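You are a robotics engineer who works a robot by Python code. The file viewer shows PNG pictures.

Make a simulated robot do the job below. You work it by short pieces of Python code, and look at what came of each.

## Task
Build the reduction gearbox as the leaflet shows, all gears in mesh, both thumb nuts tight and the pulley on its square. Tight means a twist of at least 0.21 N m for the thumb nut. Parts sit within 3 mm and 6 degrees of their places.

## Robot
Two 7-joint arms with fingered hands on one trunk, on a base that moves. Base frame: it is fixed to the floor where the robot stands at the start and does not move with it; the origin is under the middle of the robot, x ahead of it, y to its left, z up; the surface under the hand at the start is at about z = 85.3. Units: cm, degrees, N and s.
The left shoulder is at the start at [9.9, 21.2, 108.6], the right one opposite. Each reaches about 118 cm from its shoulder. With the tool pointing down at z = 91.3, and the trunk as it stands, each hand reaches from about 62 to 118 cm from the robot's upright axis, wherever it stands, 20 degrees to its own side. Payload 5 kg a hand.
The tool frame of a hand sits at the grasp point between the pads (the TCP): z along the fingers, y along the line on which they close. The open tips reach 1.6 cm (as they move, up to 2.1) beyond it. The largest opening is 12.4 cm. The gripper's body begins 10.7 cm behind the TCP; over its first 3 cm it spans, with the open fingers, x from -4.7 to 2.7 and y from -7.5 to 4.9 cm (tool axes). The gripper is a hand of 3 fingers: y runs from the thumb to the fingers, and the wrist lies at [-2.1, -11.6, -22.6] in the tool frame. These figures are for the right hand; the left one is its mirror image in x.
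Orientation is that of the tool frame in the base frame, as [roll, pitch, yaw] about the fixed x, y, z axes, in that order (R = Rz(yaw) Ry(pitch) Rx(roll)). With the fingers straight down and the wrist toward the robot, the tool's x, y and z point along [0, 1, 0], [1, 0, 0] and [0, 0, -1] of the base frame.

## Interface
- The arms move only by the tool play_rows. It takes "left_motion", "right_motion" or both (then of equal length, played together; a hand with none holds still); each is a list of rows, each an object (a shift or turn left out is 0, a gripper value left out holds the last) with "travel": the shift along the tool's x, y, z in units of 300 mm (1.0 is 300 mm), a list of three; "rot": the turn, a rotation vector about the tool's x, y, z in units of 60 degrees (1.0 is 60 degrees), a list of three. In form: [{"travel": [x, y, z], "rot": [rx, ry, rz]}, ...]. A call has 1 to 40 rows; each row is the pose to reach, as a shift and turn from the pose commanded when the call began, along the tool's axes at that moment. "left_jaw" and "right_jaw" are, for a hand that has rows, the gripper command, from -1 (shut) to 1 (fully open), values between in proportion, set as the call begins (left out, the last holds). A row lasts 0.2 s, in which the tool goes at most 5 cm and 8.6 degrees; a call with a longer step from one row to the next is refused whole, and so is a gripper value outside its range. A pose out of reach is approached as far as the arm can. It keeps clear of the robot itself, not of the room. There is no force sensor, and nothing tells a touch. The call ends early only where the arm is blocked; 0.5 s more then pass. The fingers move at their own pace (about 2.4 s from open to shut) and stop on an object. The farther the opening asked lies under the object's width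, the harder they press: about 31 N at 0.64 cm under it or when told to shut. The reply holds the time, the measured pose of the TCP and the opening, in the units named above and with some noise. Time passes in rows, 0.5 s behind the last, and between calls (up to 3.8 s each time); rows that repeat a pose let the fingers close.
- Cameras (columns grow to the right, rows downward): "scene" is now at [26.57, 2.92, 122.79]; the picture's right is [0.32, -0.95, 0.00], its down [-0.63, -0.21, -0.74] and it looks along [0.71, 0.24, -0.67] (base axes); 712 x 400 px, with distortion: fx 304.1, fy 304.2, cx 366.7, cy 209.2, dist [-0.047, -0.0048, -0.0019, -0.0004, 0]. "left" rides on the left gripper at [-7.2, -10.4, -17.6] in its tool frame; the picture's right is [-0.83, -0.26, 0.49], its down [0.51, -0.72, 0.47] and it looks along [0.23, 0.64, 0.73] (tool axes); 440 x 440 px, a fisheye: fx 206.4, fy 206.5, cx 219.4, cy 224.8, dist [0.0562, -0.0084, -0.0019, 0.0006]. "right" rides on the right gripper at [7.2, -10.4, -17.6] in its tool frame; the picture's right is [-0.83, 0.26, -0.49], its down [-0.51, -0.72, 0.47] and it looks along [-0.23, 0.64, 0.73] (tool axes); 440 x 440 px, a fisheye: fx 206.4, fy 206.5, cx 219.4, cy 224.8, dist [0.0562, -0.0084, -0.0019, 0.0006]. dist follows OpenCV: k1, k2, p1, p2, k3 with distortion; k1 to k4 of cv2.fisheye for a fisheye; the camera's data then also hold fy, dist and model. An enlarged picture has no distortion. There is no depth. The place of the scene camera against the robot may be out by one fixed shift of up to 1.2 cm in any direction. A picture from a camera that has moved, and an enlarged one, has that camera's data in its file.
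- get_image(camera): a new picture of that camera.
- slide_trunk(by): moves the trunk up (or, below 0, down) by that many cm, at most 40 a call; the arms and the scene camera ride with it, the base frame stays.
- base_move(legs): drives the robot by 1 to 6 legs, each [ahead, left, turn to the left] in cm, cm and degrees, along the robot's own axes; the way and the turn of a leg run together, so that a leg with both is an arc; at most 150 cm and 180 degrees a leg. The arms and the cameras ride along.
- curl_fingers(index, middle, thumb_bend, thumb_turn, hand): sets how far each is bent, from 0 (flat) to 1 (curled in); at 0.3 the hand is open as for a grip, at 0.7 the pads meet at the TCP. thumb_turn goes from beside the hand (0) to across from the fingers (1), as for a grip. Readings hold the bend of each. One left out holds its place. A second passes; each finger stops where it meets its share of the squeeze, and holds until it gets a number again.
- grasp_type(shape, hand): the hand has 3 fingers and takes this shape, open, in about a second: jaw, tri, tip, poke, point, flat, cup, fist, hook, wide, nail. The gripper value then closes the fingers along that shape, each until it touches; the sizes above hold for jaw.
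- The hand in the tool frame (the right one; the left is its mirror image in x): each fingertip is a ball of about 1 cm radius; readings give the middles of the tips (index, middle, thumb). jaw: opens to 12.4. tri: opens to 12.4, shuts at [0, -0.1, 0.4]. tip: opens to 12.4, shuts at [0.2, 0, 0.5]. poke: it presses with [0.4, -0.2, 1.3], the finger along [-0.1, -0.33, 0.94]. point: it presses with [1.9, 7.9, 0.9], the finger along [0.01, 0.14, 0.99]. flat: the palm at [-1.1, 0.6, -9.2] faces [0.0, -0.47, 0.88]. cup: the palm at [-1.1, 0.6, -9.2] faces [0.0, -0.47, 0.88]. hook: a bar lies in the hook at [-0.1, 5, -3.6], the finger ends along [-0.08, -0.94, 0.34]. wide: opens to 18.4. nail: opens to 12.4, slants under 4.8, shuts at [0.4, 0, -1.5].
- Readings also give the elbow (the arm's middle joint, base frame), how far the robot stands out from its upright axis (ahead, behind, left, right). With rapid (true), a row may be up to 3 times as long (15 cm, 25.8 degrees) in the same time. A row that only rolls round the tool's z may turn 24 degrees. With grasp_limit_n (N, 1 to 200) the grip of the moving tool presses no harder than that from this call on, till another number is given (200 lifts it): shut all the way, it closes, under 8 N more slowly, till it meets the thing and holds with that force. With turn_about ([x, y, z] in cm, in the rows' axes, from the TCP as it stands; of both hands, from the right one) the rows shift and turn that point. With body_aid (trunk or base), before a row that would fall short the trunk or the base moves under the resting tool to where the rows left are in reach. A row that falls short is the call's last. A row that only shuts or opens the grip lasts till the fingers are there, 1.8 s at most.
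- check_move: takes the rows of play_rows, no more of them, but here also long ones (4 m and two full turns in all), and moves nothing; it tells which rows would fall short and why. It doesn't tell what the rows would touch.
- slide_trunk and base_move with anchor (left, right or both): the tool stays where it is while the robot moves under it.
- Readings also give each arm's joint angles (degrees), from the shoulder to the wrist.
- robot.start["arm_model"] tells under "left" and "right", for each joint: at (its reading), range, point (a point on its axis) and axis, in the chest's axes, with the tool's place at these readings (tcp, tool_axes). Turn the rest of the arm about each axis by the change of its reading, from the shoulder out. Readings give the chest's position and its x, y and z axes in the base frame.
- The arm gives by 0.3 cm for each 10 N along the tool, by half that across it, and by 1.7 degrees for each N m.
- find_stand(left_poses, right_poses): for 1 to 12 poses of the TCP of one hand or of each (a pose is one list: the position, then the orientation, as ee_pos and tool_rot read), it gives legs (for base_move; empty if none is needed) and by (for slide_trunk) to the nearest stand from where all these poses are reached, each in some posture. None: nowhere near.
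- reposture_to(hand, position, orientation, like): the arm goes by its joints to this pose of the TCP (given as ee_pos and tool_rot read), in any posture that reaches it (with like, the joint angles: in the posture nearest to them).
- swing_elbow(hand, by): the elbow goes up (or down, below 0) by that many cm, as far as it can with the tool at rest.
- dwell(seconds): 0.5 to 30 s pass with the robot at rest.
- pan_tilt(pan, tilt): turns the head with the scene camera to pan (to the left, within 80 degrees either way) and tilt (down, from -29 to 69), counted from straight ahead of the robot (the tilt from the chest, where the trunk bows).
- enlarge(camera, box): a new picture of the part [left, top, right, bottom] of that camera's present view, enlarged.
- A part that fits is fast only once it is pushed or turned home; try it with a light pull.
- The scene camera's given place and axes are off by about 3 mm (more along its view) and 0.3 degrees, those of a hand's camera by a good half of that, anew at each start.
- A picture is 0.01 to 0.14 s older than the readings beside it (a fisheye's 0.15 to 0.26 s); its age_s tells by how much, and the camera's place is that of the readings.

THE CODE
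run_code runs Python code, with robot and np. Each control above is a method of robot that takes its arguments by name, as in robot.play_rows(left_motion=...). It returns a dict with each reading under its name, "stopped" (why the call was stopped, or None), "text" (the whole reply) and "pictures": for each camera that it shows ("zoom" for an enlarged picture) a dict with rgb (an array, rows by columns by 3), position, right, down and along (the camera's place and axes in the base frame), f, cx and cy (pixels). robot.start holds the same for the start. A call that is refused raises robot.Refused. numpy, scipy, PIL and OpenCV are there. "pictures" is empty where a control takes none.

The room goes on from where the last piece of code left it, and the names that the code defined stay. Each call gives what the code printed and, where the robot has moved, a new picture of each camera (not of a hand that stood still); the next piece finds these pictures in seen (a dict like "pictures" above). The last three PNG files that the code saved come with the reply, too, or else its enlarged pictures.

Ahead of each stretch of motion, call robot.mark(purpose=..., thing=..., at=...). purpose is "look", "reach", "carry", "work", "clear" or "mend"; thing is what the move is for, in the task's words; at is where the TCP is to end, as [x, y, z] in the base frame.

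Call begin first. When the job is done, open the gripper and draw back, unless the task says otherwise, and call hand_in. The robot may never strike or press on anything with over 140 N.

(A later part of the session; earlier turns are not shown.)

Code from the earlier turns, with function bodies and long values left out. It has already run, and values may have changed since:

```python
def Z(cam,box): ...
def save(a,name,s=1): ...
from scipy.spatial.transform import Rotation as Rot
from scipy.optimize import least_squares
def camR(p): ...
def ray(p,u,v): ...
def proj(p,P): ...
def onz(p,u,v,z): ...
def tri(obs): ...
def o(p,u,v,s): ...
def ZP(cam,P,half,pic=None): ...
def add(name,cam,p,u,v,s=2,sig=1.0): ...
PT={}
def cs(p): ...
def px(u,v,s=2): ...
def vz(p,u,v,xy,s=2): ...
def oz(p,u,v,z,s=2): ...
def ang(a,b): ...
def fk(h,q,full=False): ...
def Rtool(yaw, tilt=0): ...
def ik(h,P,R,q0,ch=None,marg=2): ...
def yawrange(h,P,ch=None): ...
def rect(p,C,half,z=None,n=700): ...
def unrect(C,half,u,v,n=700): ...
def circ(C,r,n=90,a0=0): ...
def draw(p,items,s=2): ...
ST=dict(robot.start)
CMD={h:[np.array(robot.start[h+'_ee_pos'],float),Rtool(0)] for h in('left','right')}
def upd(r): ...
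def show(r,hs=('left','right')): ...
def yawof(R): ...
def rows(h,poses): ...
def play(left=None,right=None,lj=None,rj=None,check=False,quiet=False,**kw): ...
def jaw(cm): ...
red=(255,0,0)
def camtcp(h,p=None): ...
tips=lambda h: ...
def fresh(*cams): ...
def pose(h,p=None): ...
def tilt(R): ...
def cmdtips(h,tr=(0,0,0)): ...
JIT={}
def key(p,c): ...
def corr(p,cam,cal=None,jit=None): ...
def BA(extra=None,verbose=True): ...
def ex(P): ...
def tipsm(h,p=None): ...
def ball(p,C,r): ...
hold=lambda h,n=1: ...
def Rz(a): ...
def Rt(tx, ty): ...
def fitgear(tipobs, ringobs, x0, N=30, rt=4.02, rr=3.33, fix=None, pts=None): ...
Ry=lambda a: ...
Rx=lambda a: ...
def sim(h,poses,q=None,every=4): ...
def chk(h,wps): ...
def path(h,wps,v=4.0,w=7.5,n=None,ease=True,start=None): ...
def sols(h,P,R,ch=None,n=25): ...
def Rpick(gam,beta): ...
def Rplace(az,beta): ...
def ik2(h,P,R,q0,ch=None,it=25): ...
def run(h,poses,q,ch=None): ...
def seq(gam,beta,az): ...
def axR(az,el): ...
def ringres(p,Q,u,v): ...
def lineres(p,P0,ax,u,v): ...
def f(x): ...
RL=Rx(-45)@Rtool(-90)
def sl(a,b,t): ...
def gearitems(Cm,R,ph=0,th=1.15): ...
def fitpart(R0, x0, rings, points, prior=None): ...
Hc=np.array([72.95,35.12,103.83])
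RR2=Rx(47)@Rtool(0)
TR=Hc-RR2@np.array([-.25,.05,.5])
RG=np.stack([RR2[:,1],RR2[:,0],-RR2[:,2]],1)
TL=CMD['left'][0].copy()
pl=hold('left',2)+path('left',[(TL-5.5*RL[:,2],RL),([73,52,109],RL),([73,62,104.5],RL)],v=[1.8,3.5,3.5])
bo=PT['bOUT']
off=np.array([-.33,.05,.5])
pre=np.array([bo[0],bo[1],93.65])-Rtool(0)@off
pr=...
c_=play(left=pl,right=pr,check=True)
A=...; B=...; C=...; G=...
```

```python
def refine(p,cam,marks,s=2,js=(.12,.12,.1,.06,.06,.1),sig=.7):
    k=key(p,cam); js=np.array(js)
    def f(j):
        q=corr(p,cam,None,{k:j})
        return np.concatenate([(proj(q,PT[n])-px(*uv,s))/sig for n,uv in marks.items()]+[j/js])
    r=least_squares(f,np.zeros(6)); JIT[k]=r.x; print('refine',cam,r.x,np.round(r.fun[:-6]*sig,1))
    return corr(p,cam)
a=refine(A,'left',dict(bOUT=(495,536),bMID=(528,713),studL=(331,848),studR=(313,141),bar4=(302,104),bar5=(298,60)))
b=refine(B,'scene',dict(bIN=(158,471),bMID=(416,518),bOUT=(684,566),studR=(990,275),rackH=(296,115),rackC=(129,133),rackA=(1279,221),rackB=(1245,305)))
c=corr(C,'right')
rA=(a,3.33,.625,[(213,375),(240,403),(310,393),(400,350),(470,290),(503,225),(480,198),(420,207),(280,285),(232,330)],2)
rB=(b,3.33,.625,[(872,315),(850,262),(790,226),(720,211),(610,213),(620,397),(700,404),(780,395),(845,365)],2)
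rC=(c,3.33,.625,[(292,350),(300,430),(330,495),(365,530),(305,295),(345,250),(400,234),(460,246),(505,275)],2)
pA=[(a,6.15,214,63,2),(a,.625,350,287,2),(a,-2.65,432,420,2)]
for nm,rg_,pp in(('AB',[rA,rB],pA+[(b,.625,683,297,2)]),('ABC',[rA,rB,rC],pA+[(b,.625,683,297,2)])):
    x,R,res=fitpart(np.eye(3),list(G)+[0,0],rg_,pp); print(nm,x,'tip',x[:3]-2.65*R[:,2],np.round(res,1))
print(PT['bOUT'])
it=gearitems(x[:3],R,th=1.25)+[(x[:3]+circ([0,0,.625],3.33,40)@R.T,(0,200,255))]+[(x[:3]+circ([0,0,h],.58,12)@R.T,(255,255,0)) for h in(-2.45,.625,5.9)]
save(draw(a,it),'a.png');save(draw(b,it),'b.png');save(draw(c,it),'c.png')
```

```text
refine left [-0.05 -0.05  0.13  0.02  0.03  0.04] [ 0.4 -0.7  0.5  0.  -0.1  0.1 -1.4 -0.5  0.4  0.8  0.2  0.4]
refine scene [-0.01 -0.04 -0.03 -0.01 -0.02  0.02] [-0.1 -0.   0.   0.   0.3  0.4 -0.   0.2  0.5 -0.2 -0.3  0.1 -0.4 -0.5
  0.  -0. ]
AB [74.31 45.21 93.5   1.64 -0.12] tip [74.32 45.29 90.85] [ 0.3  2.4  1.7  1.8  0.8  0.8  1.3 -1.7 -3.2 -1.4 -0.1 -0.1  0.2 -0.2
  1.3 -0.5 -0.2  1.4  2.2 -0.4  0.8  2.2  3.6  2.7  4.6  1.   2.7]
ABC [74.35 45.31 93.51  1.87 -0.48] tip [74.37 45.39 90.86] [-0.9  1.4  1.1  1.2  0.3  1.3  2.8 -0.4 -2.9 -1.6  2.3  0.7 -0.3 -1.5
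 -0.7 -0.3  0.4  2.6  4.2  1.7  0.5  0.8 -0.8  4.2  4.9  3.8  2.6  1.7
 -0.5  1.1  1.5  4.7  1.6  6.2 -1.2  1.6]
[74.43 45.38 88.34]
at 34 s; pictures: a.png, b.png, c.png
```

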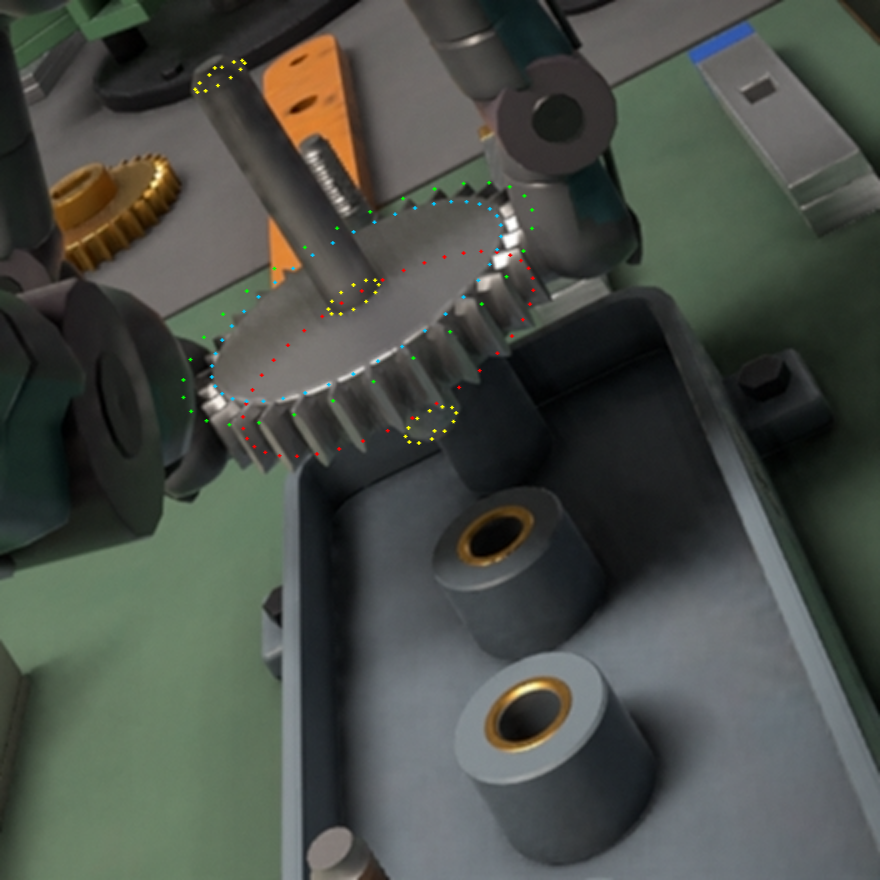

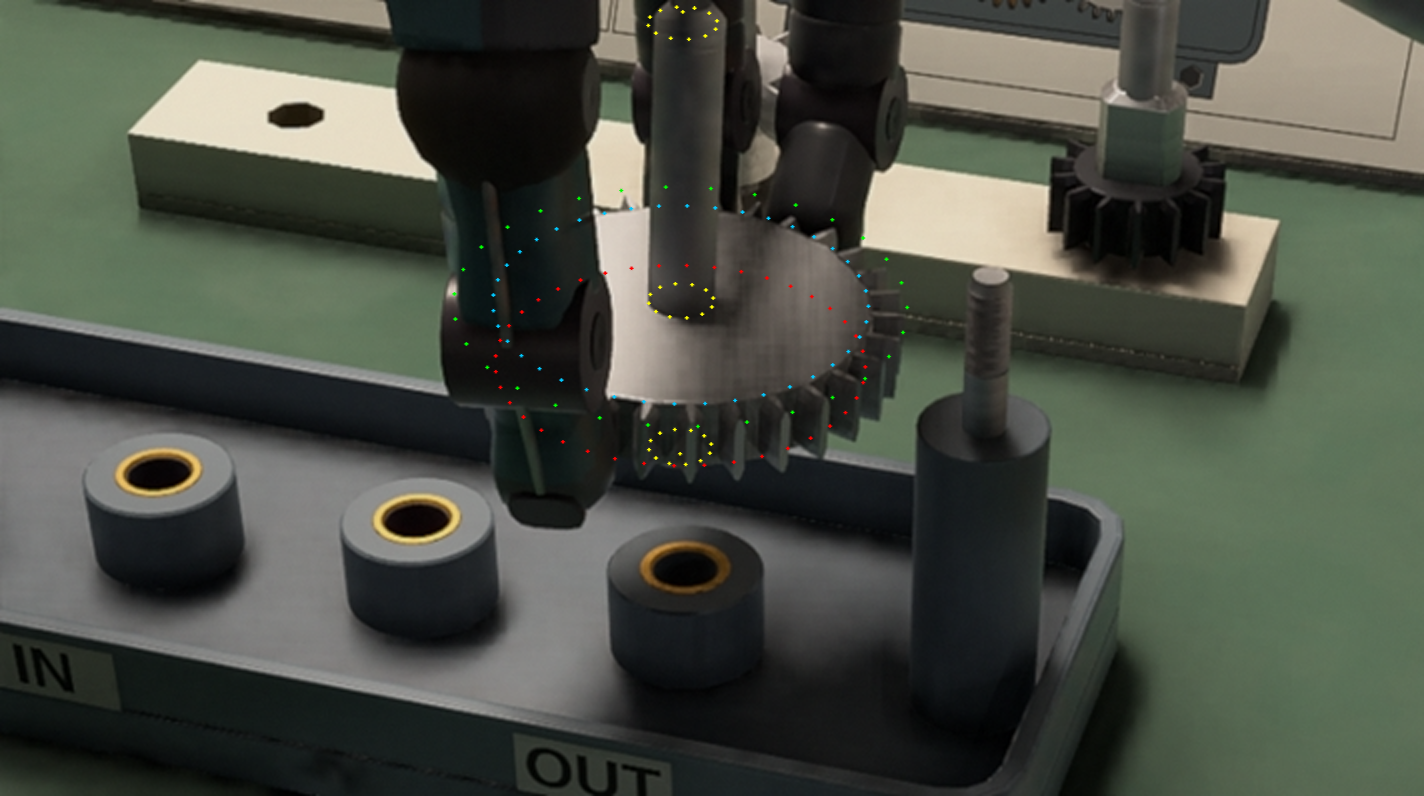

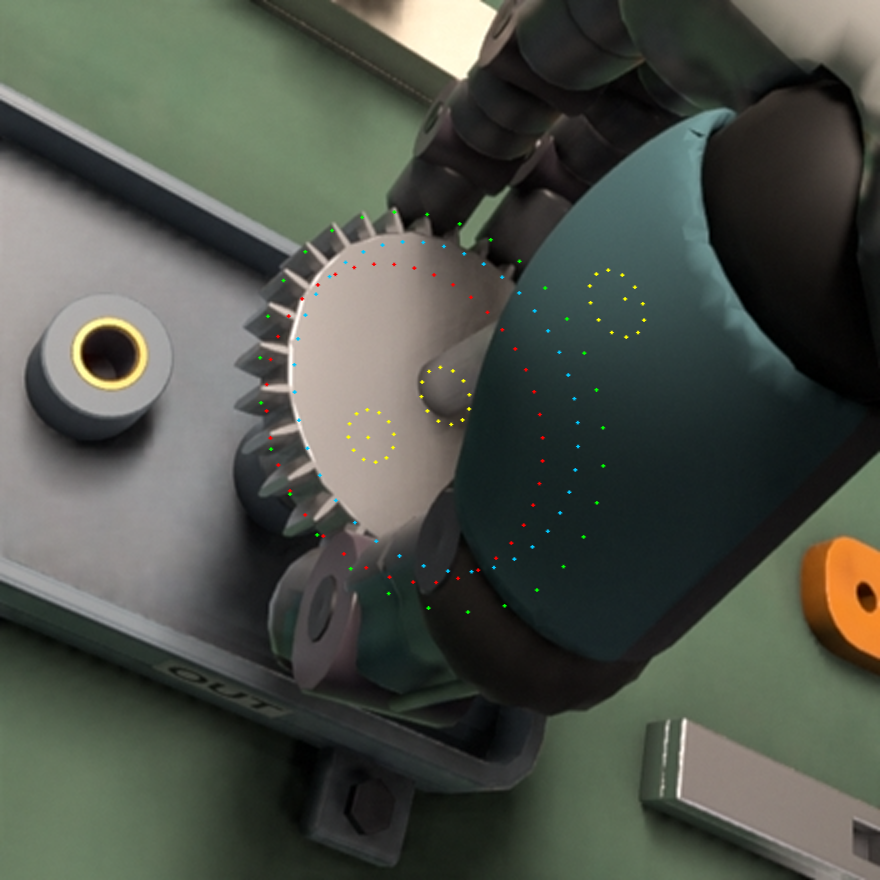

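```python
def about(h,Rd,pivot,shift):
    p,R=CMD[h]; return np.array(pivot)+Rd@(p-np.array(pivot))+np.array(shift),Rd@R
p1,R1_=about('right',Rx(-1.7),[74.32,45.29,90.85],[.11,.09,0])
robot.mark(purpose='carry',thing='output shaft',at=(p1-[0,0,4.3]).tolist())
r=play(right=path('right',[(p1-[0,0,1.2],R1_),(p1-[0,0,2.3],R1_),(p1-[0,0,4.28],R1_)],v=[.7,.6,.5])); fresh('left','scene','right')
p,R=pose('right'); print(p,np.degrees(Rot.from_matrix(R@CMD['right'][1].T).as_rotvec()))
G=np.array([bo[0],bo[1],89.22])
A=ZP('left',G+[0,0,1],8); B=ZP('scene',G+[0,0,1.5],13); C=ZP('right',G,8)
marks=(np.array([PT[k] for k in('bIN','bMID','studR')]),(0,200,255))
it=[(G+circ([0,0,.625],3.33,40),red),marks]+[(G+circ([0,0,h],.58,12),(255,255,0)) for h in(.625,5.9)]
for q,cn,n in((A,'left','a'),(B,'scene','b'),(C,'right','c')): save(draw(corr(q,cn),it),n+'.png')
```

```text
t 36.7 stopped None
right [74.52, 46.02, 89.89] [179.9, 1.8, 90.0] open 6.81 cmd [74.49 45.89 89.86] 
  tips [[0.75, 4.22, 0.47], [-1.55, 4.64, 0.48], [-0.14, -4.59, 0.3]] q [123.6, 7.7, -82.6, 96.2, 50.8, -96.1, 83.1] elbow [57.67, 0.51, 106.72]
[74.55 46.   89.96] [ 0.03 -0.22 -0.17]
at 37 s; pictures: scene, right, a.png, b.png, c.png
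```

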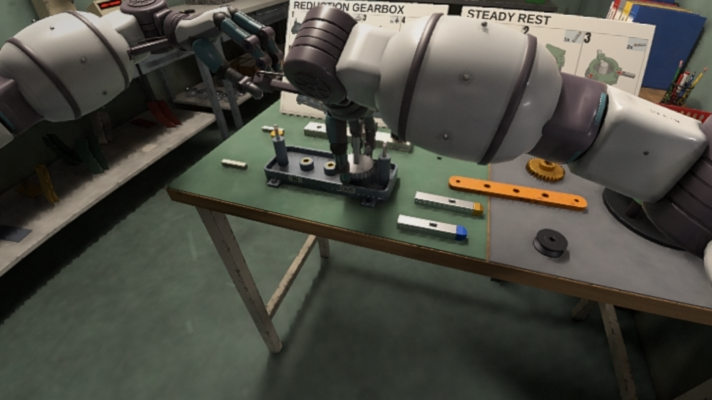

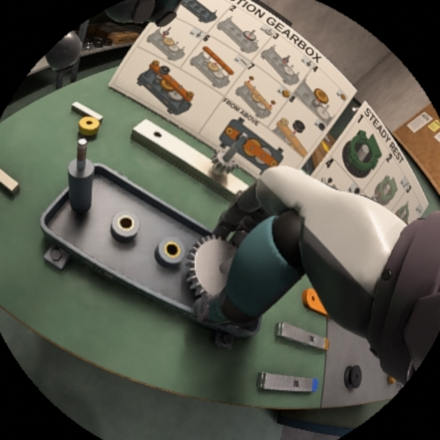

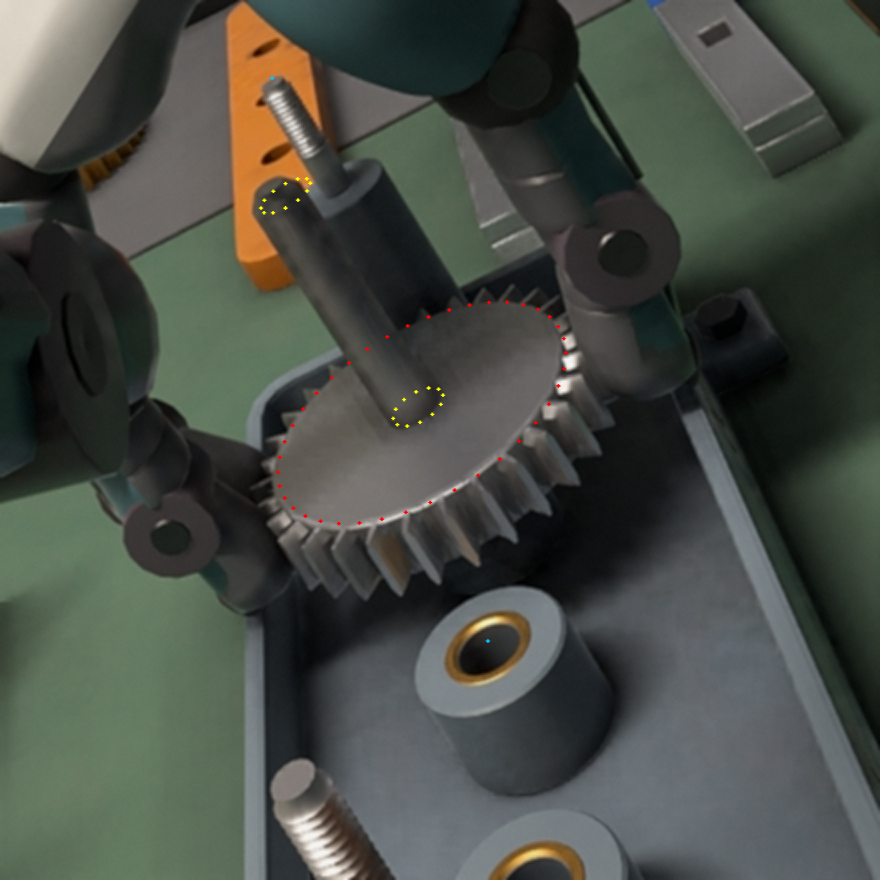

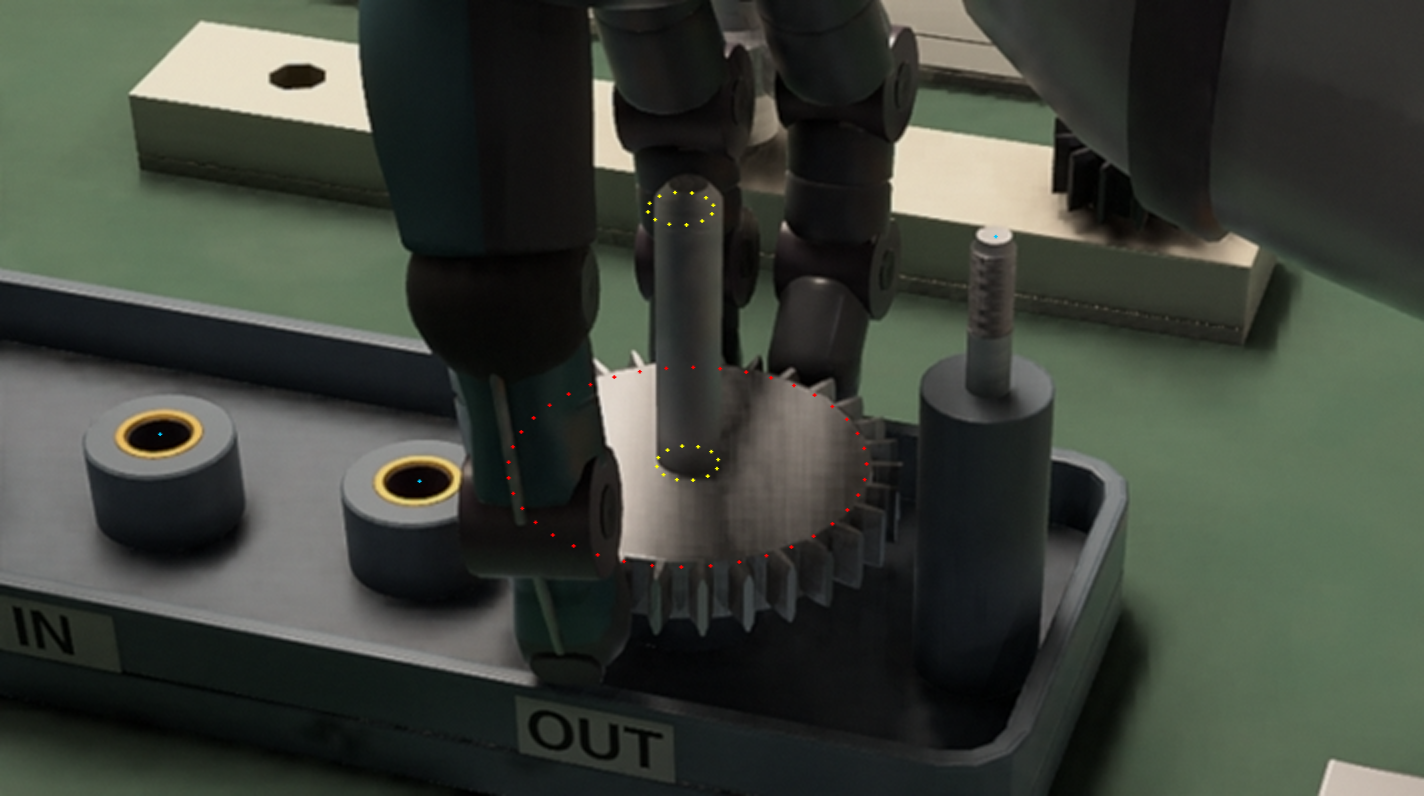

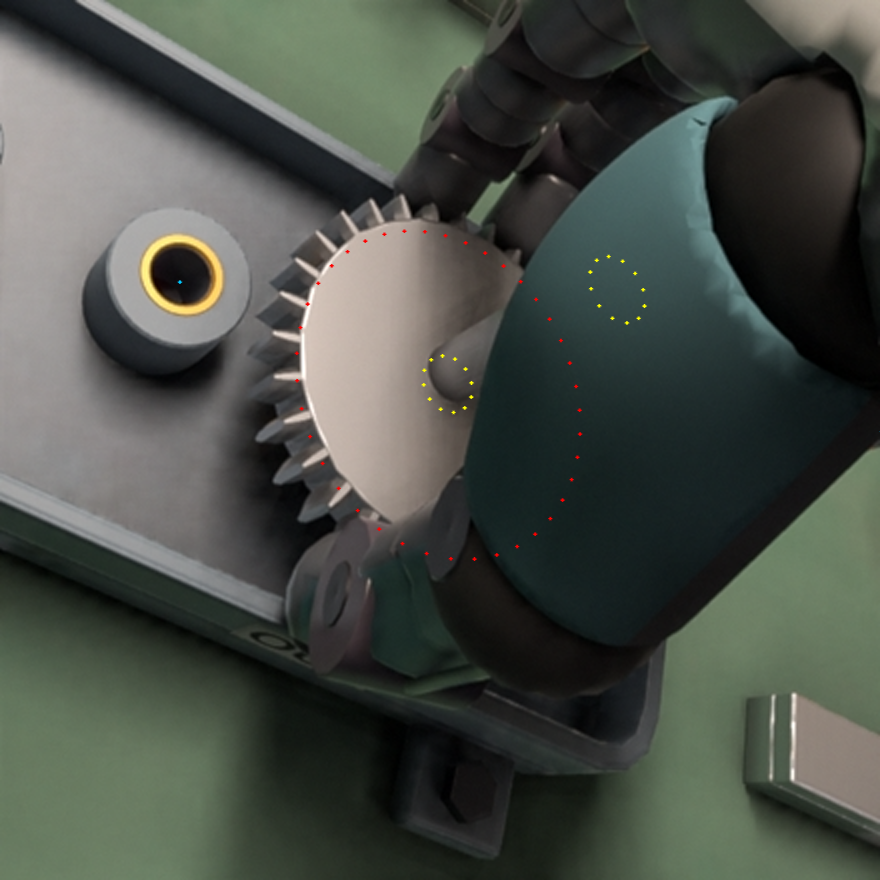

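```python
m=PT['midTop']; Rm=Rtool(30)
Tm=np.array([m[0],m[1],88.5])-Rm@np.array([-.3,-.1,.45])-[0,.12,0]
p0=CMD['right'][0].copy()
robot.mark(purpose='clear',thing='output shaft',at=[p0[0],p0[1],98])
pr=hold('right',2)+path('right',[(p0+[0,0,3],CMD['right'][1]),([75.2,45.7,98.2],Rtool(2)),([84,43.3,99],Rtool(18)),([Tm[0],Tm[1],96.5],Rm)],v=[2,3,3.5,3])
c_=play(right=pr,check=True); chk('right',[([Tm[0],Tm[1],97],Rm),(Tm,Rm)])
if 'every row' in c_['text']:
    r=play(right=pr,rj=jaw(9.2)); fresh('left','scene','right')
    p,R=pose('right'); print(p,np.degrees(Rot.from_matrix(R@CMD['right'][1].T).as_rotvec()))
    G=np.array([bo[0],bo[1],88.97])
    A=ZP('right',[74.4,47.5,89.6],8); B=ZP('scene',G+[0,0,2.5],13); C=ZP('right',[m[0],m[1],90],5)
    marks=(np.array([PT[k] for k in('bIN','bMID','studR','midTop','rackA','rackB')]),(0,200,255))
    it=[(G+circ([0,0,.625],3.33,40),red),marks]+[(G+circ([0,0,h],.58,12),(255,255,0)) for h in(.625,5.9)]
    for q,cn,n in((A,'right','a'),(B,'scene','b'),(C,'right','c')): save(draw(corr(q,cn),it),n+'.png')
```

```text
13 every row is in reach
right fingertips at the last pose, as now bent (base frame): [[94.3, 43.8, 95.9], [95.7, 41.9, 95.9], [87.0, 38.6, 96.1]]
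every row is in reach
right fingertips at the last pose, as now bent (base frame): [[94.3, 43.8, 88.4], [95.7, 41.9, 88.4], [87.0, 38.6, 88.6]]
t 41.4 stopped None
right [91.04, 41.02, 96.46] [179.9, -0.2, 120.0] open 9.28 cmd [90.97 40.91 96.5 ] 
  tips [[0.9, 5.64, 0.53], [-1.62, 5.61, 0.53], [-0.03, -5.71, 0.37]] q [124.3, 11.1, -73.9, 72.1, 65.1, -72.0, 30.5] elbow [57.65, -2.03, 108.43]
[90.91 41.   96.51] [ 0.35 -0.03 -0.23]
at 41 s; pictures: scene, right, a.png, b.png, c.png
```

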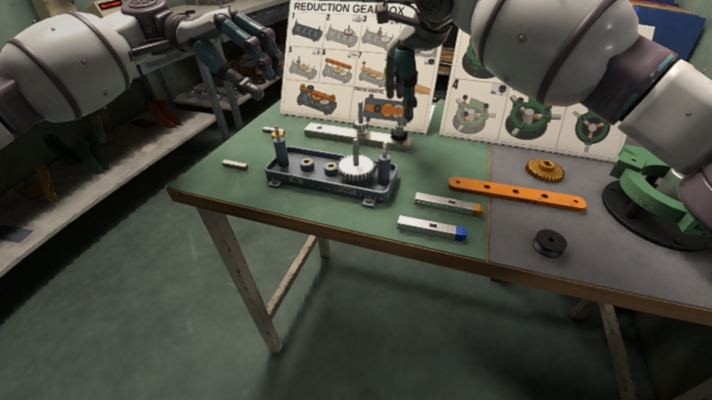

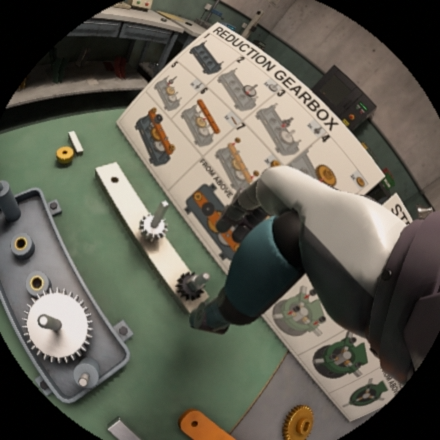

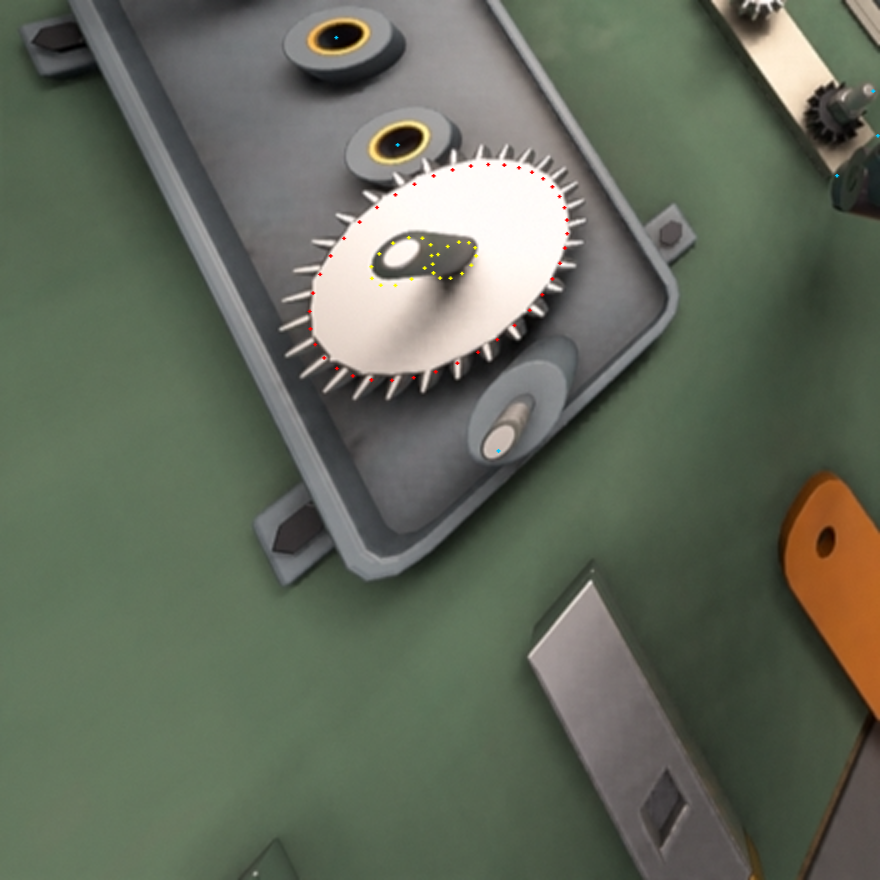

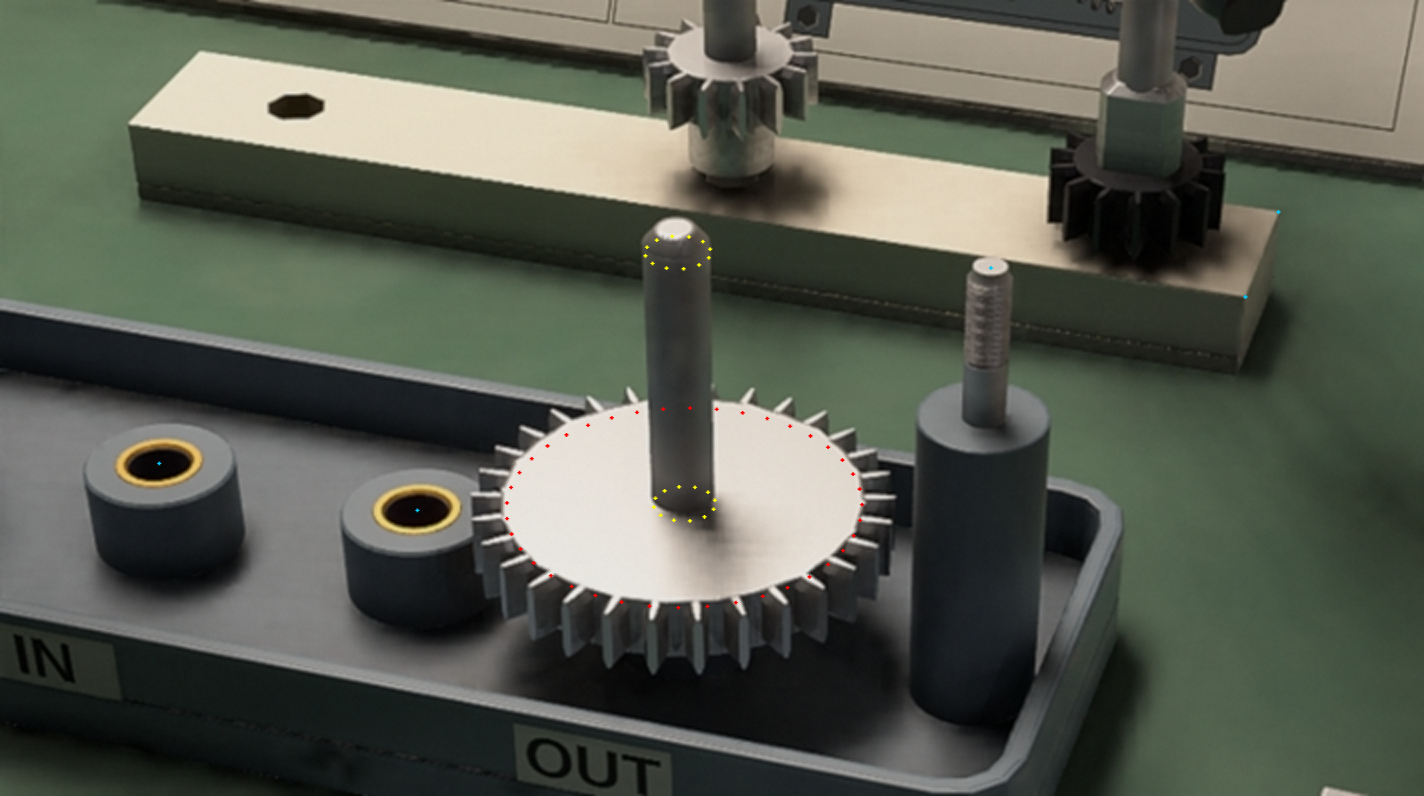

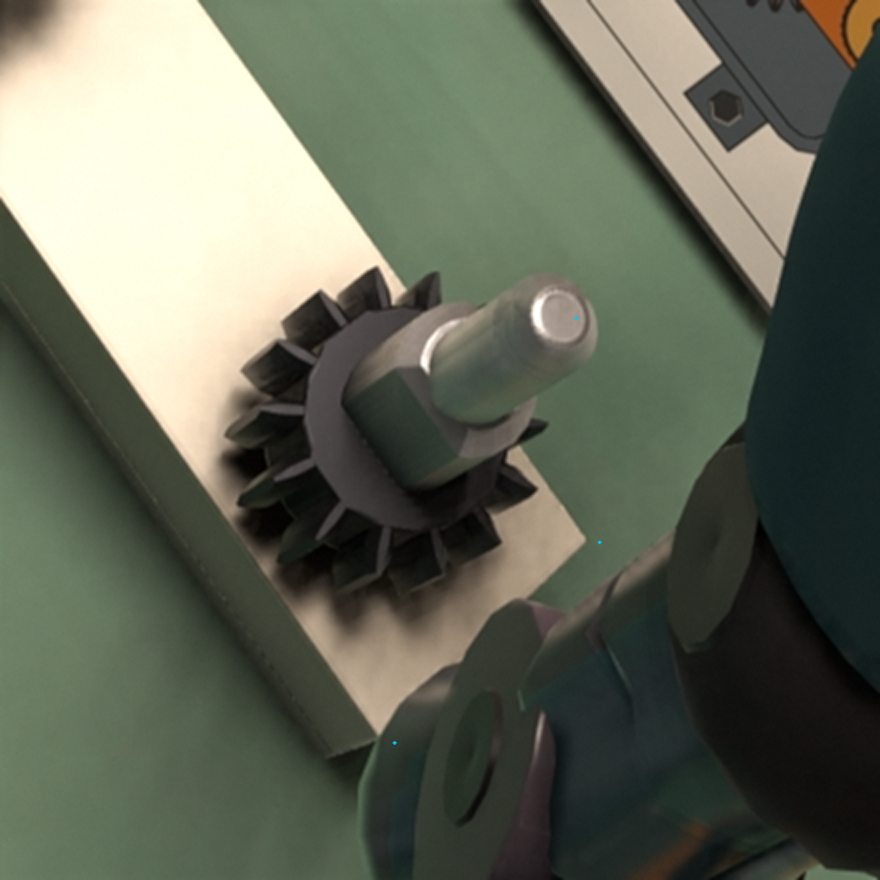

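```python
def phase(p,uv,z,N,s=2,c0=None):
    Q=np.array([oz(p,*q,z,s) for q in uv]); 
    r=least_squares(lambda x:np.hypot(*(Q[:,:2]-x[:2]).T)-x[2],list(Q[:,:2].mean(0))+[3]); c0=r.x[:2] if c0 is None else c0
    a_=np.arctan2(Q[:,1]-c0[1],Q[:,0]-c0[0]); ph=np.degrees(np.angle(np.exp(1j*N*a_).mean()))/N
    print('centre',r.x,'phase',round(ph,1),np.round((np.degrees(a_)-ph+180/N)%(360/N)-180/N,1)); return ph
a=refine(A,'right',dict(bIN=(339,36),bMID=(399,142),studR=(499,442),bar1=(826,541)),js=(.2,.2,.2,.1,.1,.2))
phO=phase(a,[(452,149),(424,159),(394,173),(364,191),(336,213),(312,242),(293,269),(282,299),(279,330),(286,357),(300,379),(324,394),(354,400),(388,399),(424,393),(459,379),(492,360),(523,337),(546,314),(564,291),(577,266),(584,242),(586,220),(584,199),(578,181),(567,166),(551,155),(531,148),(508,145),(481,146)],89.7,30)
c=refine(C,'right',dict(midTop=(558,315),rackA=(586,539),rackB=(378,737)),js=(.2,.2,.2,.1,.1,.2))
phM=phase(c,[(378,268),(323,292),(279,339),(258,406),(272,480),(317,541),(383,575),(447,573),(502,544),(538,488),(549,424),(439,272)],89.05,14)
k1,k2=oz(c,344,403,89.06),oz(c,408,489,89.06); print('key',ang(k2,k1))
b=refine(B,'scene',dict(bIN=(158,462),bMID=(416,509),studR=(990,266),rackH=(296,106),rackC=(129,124),rackA=(1278,212),rackB=(1244,296)))
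print('out top',vz(b,674,229,bo),'gear top',vz(b,683,499,bo))
```

```text
refine right [-0.03 -0.11  0.23 -0.03 -0.01  0.1 ] [-0.1 -0.   0.1  0.1 -0.2 -0.   0.5 -0. ]
centre [74.48 45.38  4.  ] phase -0.1 [ 0.8  0.1 -0.1 -0.3 -0.7  0.  -1.  -1.1 -0.4  0.1 -0.   0.2 -0.2 -0.3
  0.1 -0.   0.2  1.1  0.6 -0.3 -0.2 -0.1 -0.1  0.5  0.4  0.3  0.1 -0.
 -0.2  0.3]
refine right [ 0.07 -0.15  0.15 -0.02  0.02  0.05] [ 0.2 -0.2 -0.6 -0.2  0.4  0.5]
centre [91.08 40.66  1.97] phase -11.8 [-0.8 -1.3 -1.2 -1.1 -0.7  0.2  2.   1.4  0.6  1.1  0.2 -0.4]
key 92.3
refine scene [-0.   -0.01 -0.02 -0.02 -0.01  0.01] [-0.   0.   0.1  0.  -0.1  0.3  0.4 -0.1 -0.3  0.2 -0.3 -0.4  0.2 -0. ]
out top (np.float64(95.3), 0.04) gear top (np.float64(89.67), 0.0)
at 41 s; pictures: none, as the robot has not moved
```

```python
Rm=Rtool(29)
Tm=np.array([91.04,40.70,88.5])-Rm@np.array([-.3,-.1,.45])-[0,.12,0]
robot.mark(purpose='reach',thing='middle shaft',at=Tm.tolist())
r=play(right=path('right',[(Tm,Rm)],v=1.8),rj=jaw(5.8)); fresh('left','scene','right')
p,R=pose('right'); print(p,np.degrees(Rot.from_matrix(R@CMD['right'][1].T).as_rotvec()))
M0=np.array([91.04,40.7,88.3])
B=ZP('scene',M0+[0,0,1.5],10); C=ZP('right',M0,5)
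for q,cn,n in((B,'scene','b'),(C,'right','c')):
    q=corr(q,cn); save(draw(q,[(M0+circ([0,0,.75],2,14,13.9),red)]+[(ball(q,t,.9),(0,200,255)) for t in tipsm('right')]),n+'.png')
print(tipsm('right')-M0)
```

```text
t 42.9 stopped None
right [91.06, 41.04, 88.93] [179.9, -0.2, 119.0] open 5.87 cmd [90.98 40.89 88.95] 
  tips [[0.9, 3.95, 0.47], [-1.61, 3.82, 0.46], [-0.03, -4.04, 0.39]] q [119.8, 11.9, -76.4, 73.7, 61.0, -68.2, 33.3] elbow [57.13, -2.57, 104.21]
[91.   41.01 88.96] [ 0.27  0.02 -0.11]
[[ 2.98  3.01  0.2 ]
 [ 4.08  0.75  0.2 ]
 [-3.56 -1.66  0.26]]
at 43 s; pictures: scene, right, b.png, c.png
```

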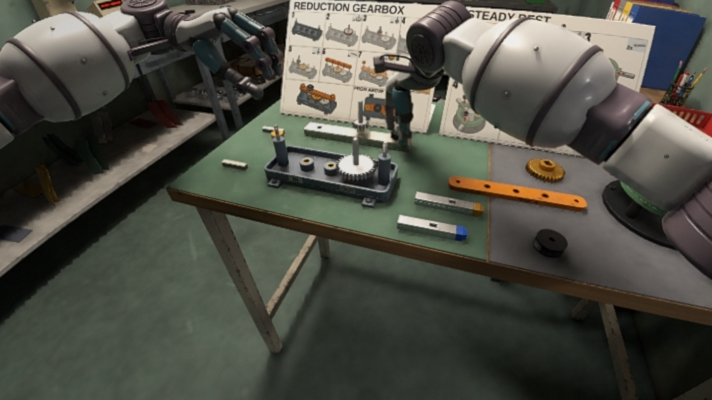

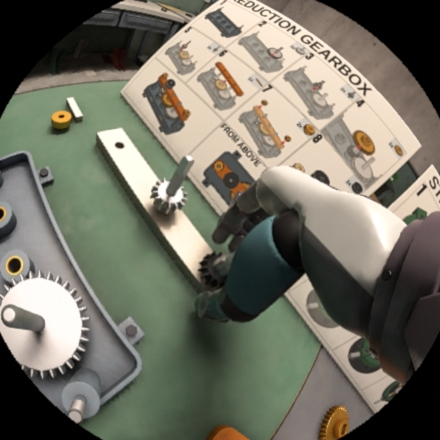

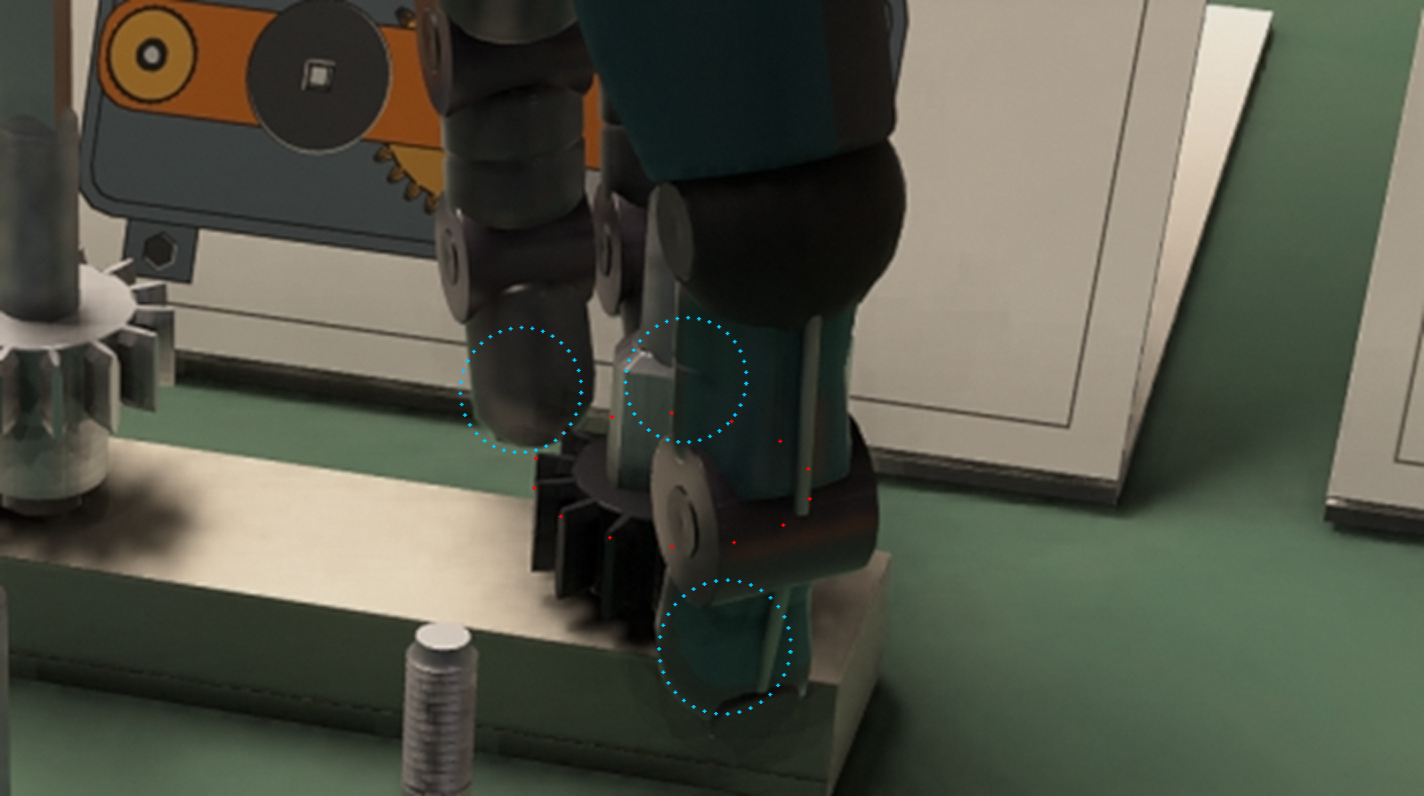

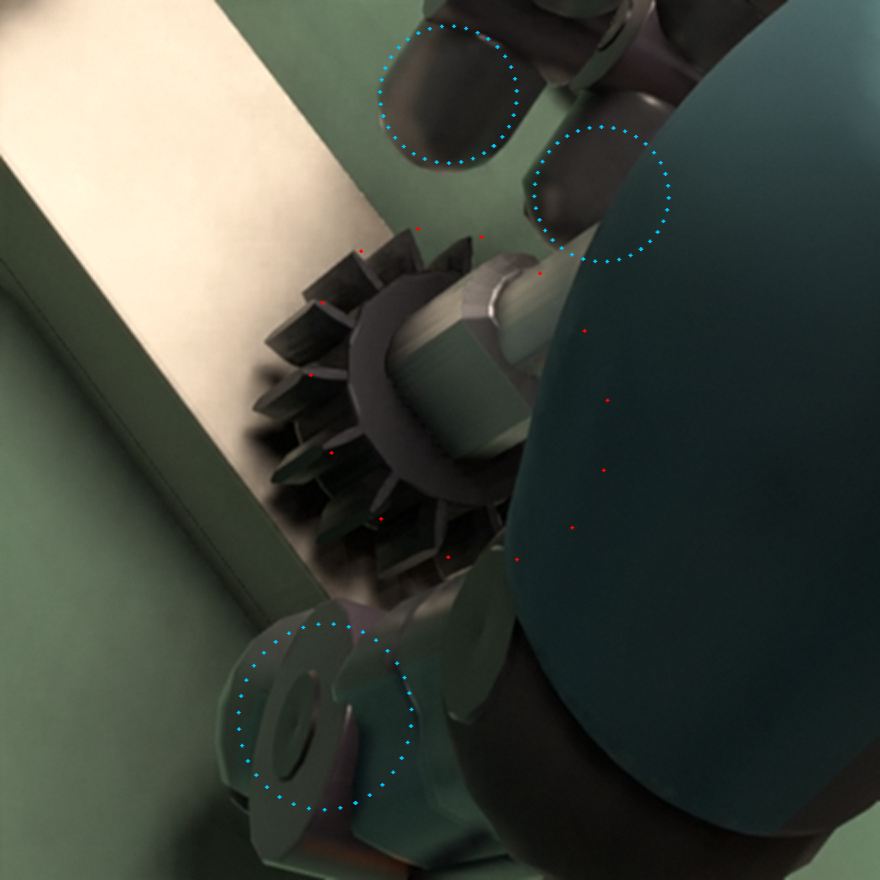

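```python
r=play(right=hold('right',1),rj=-1,grasp_limit_n=16); fresh('left','scene','right')
p,R=pose('right'); print(p,np.degrees(Rot.from_matrix(R@CMD['right'][1].T).as_rotvec()))
B=ZP('scene',M0+[0,0,1.5],10); C=ZP('right',M0,5); A=ZP('right',[74.4,50,89.6],9)
for q,cn,n in((B,'scene','b'),(C,'right','c'),(A,'right','a')):
    q=corr(q,cn); save(draw(q,[(M0+circ([0,0,.75],2,14,13.9),red),marks]+[(ball(q,t,.9),(0,200,255)) for t in tipsm('right')]),n+'.png')
d=tipsm('right')-M0; print(d,np.hypot(d[:,0],d[:,1]),np.degrees(np.arctan2(d[:,1],d[:,0])))
```

```text
t 44.6 stopped None
right [91.01, 41.04, 89.09] [179.8, -0.2, 119.0] open 2.96 cmd [90.98 40.89 88.95] 
  tips [[0.92, 2.35, 0.6], [-1.57, 2.16, 0.5], [-0.1, -3.03, 0.35]] q [119.8, 11.8, -76.4, 73.7, 61.0, -68.2, 33.3] elbow [57.13, -2.57, 104.21]
[91.05 41.02 89.03] [ 0.26 -0.01 -0.06]
[[ 1.62  2.27  0.14]
 [ 2.66 -0.01  0.23]
 [-2.59 -1.23  0.37]] [2.79 2.66 2.87] [  54.42   -0.14 -154.6 ]
at 45 s; pictures: scene, right, b.png, c.png, a.png
```

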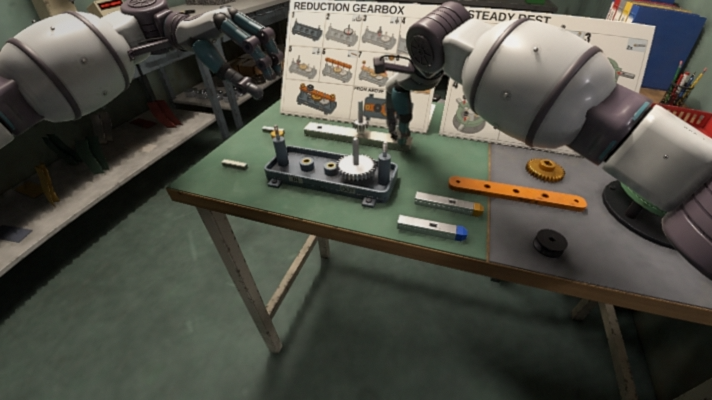

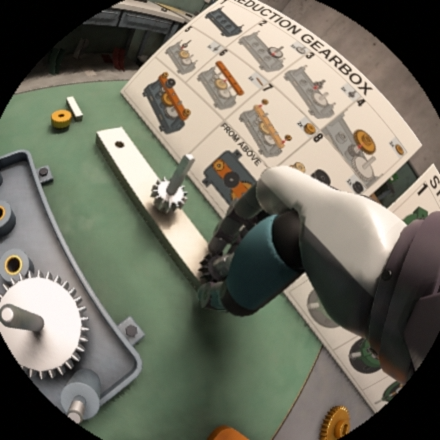

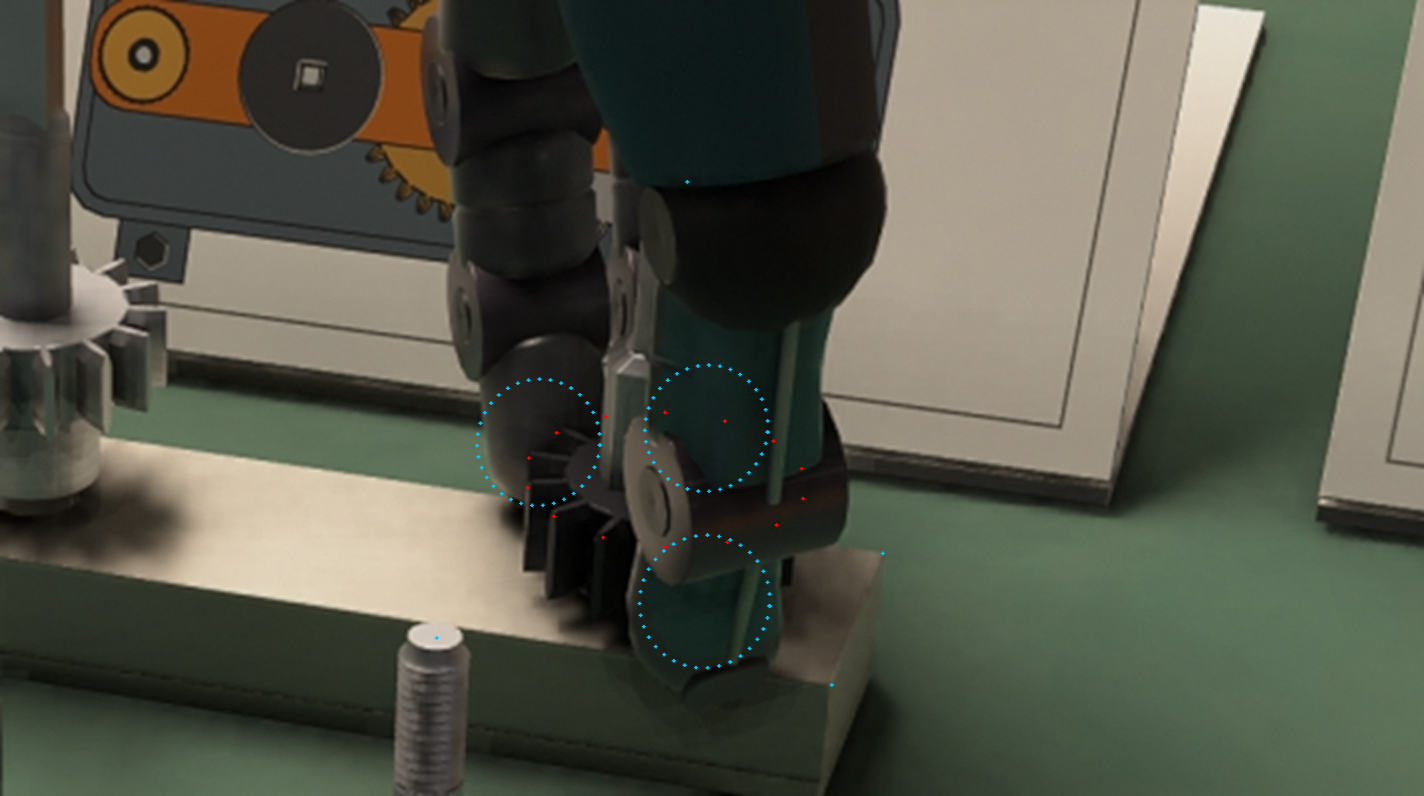

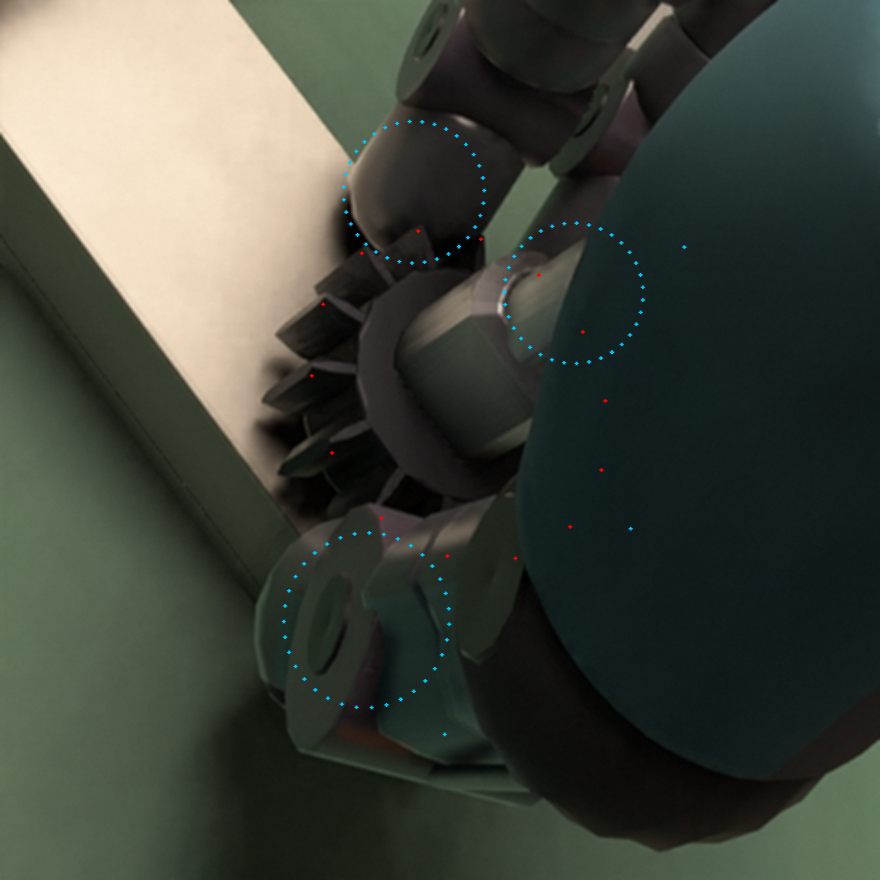

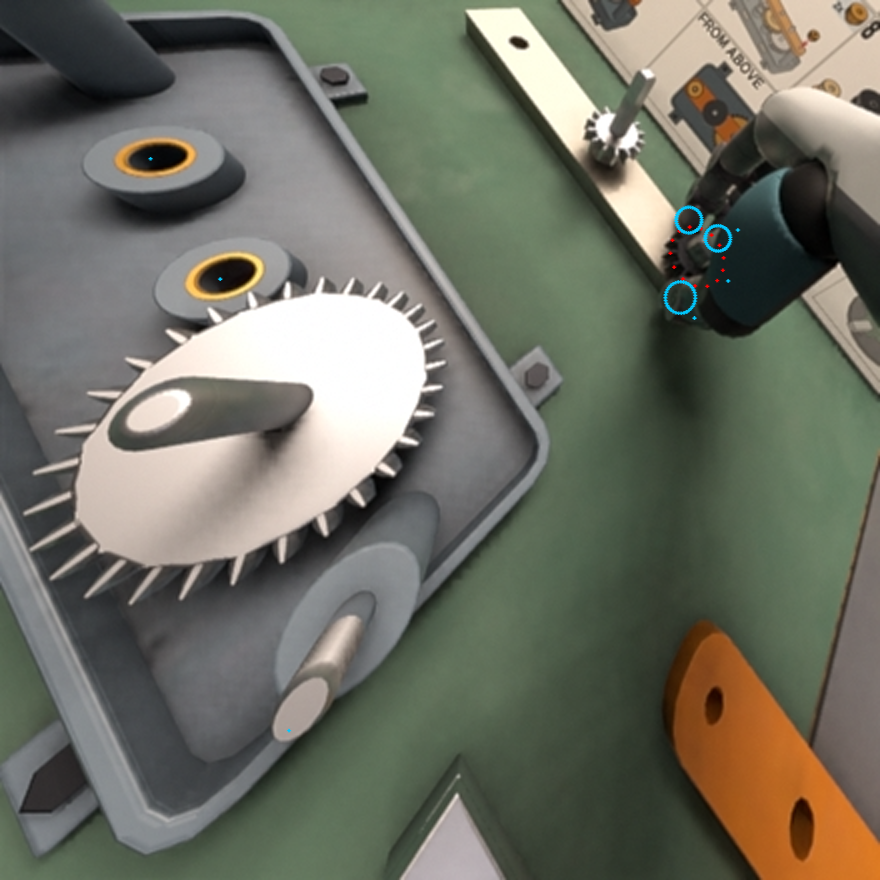

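```python
p0=CMD['right'][0].copy(); bm=PT['bMID']; Rq=Rtool(6.3)
pre=np.array([bm[0]+.01,bm[1]+.2,93.3])
robot.mark(purpose='carry',thing='middle shaft',at=[pre[0],pre[1],89.8])
pr=path('right',[(p0+[0,0,2.8],Rm),([88.5,42.5,98.5],Rtool(26)),([80,48.5,100.3],Rtool(14)),([pre[0],pre[1],98.2],Rq),(pre,Rq)],v=[1,2.5,3,2.5,1.5])
c_=play(right=pr,check=True)
if 'every row' in c_['text']:
    r=play(right=pr); fresh('left','scene','right')
    p,R=pose('right'); print(p,np.degrees(Rot.from_matrix(R@CMD['right'][1].T).as_rotvec()))
    M=np.array([bm[0],bm[1],89.05+93.3-88.95])
    A=ZP('left',M-[0,0,1],7); B=ZP('scene',M-[0,0,.5],12); C=ZP('right',M-[0,0,2],7)
    it=[(M+circ([0,0,0],2,14,13.9-22.7),red),marks]+[(M+circ([0,0,h],.58,12),(255,255,0)) for h in(-3.3,4.15)]
    for q,cn,n in((A,'left','a'),(B,'scene','b'),(C,'right','c')): save(draw(corr(q,cn),it),n+'.png')
```

```text
17 every row is in reach
right fingertips at the last pose, as now bent (base frame): [[76.5, 52.3, 92.6], [76.7, 49.8, 92.7], [71.3, 50.8, 92.8]]
t 48.4 stopped None
right [74.36, 51.03, 92.96] [-179.8, 0.2, 96.4] open 2.7 cmd [74.34 51.07 93.3 ] 
  tips [[0.83, 2.21, 0.52], [-1.55, 2.06, 0.47], [0.03, -2.82, 0.44]] q [125.5, 3.6, -80.5, 91.6, 53.1, -92.6, 77.4] elbow [57.44, 4.33, 108.43]
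[74.26 51.21 93.22] [-0.14  0.12  0.06]
at 48 s; pictures: scene, right, a.png, b.png, c.png
```

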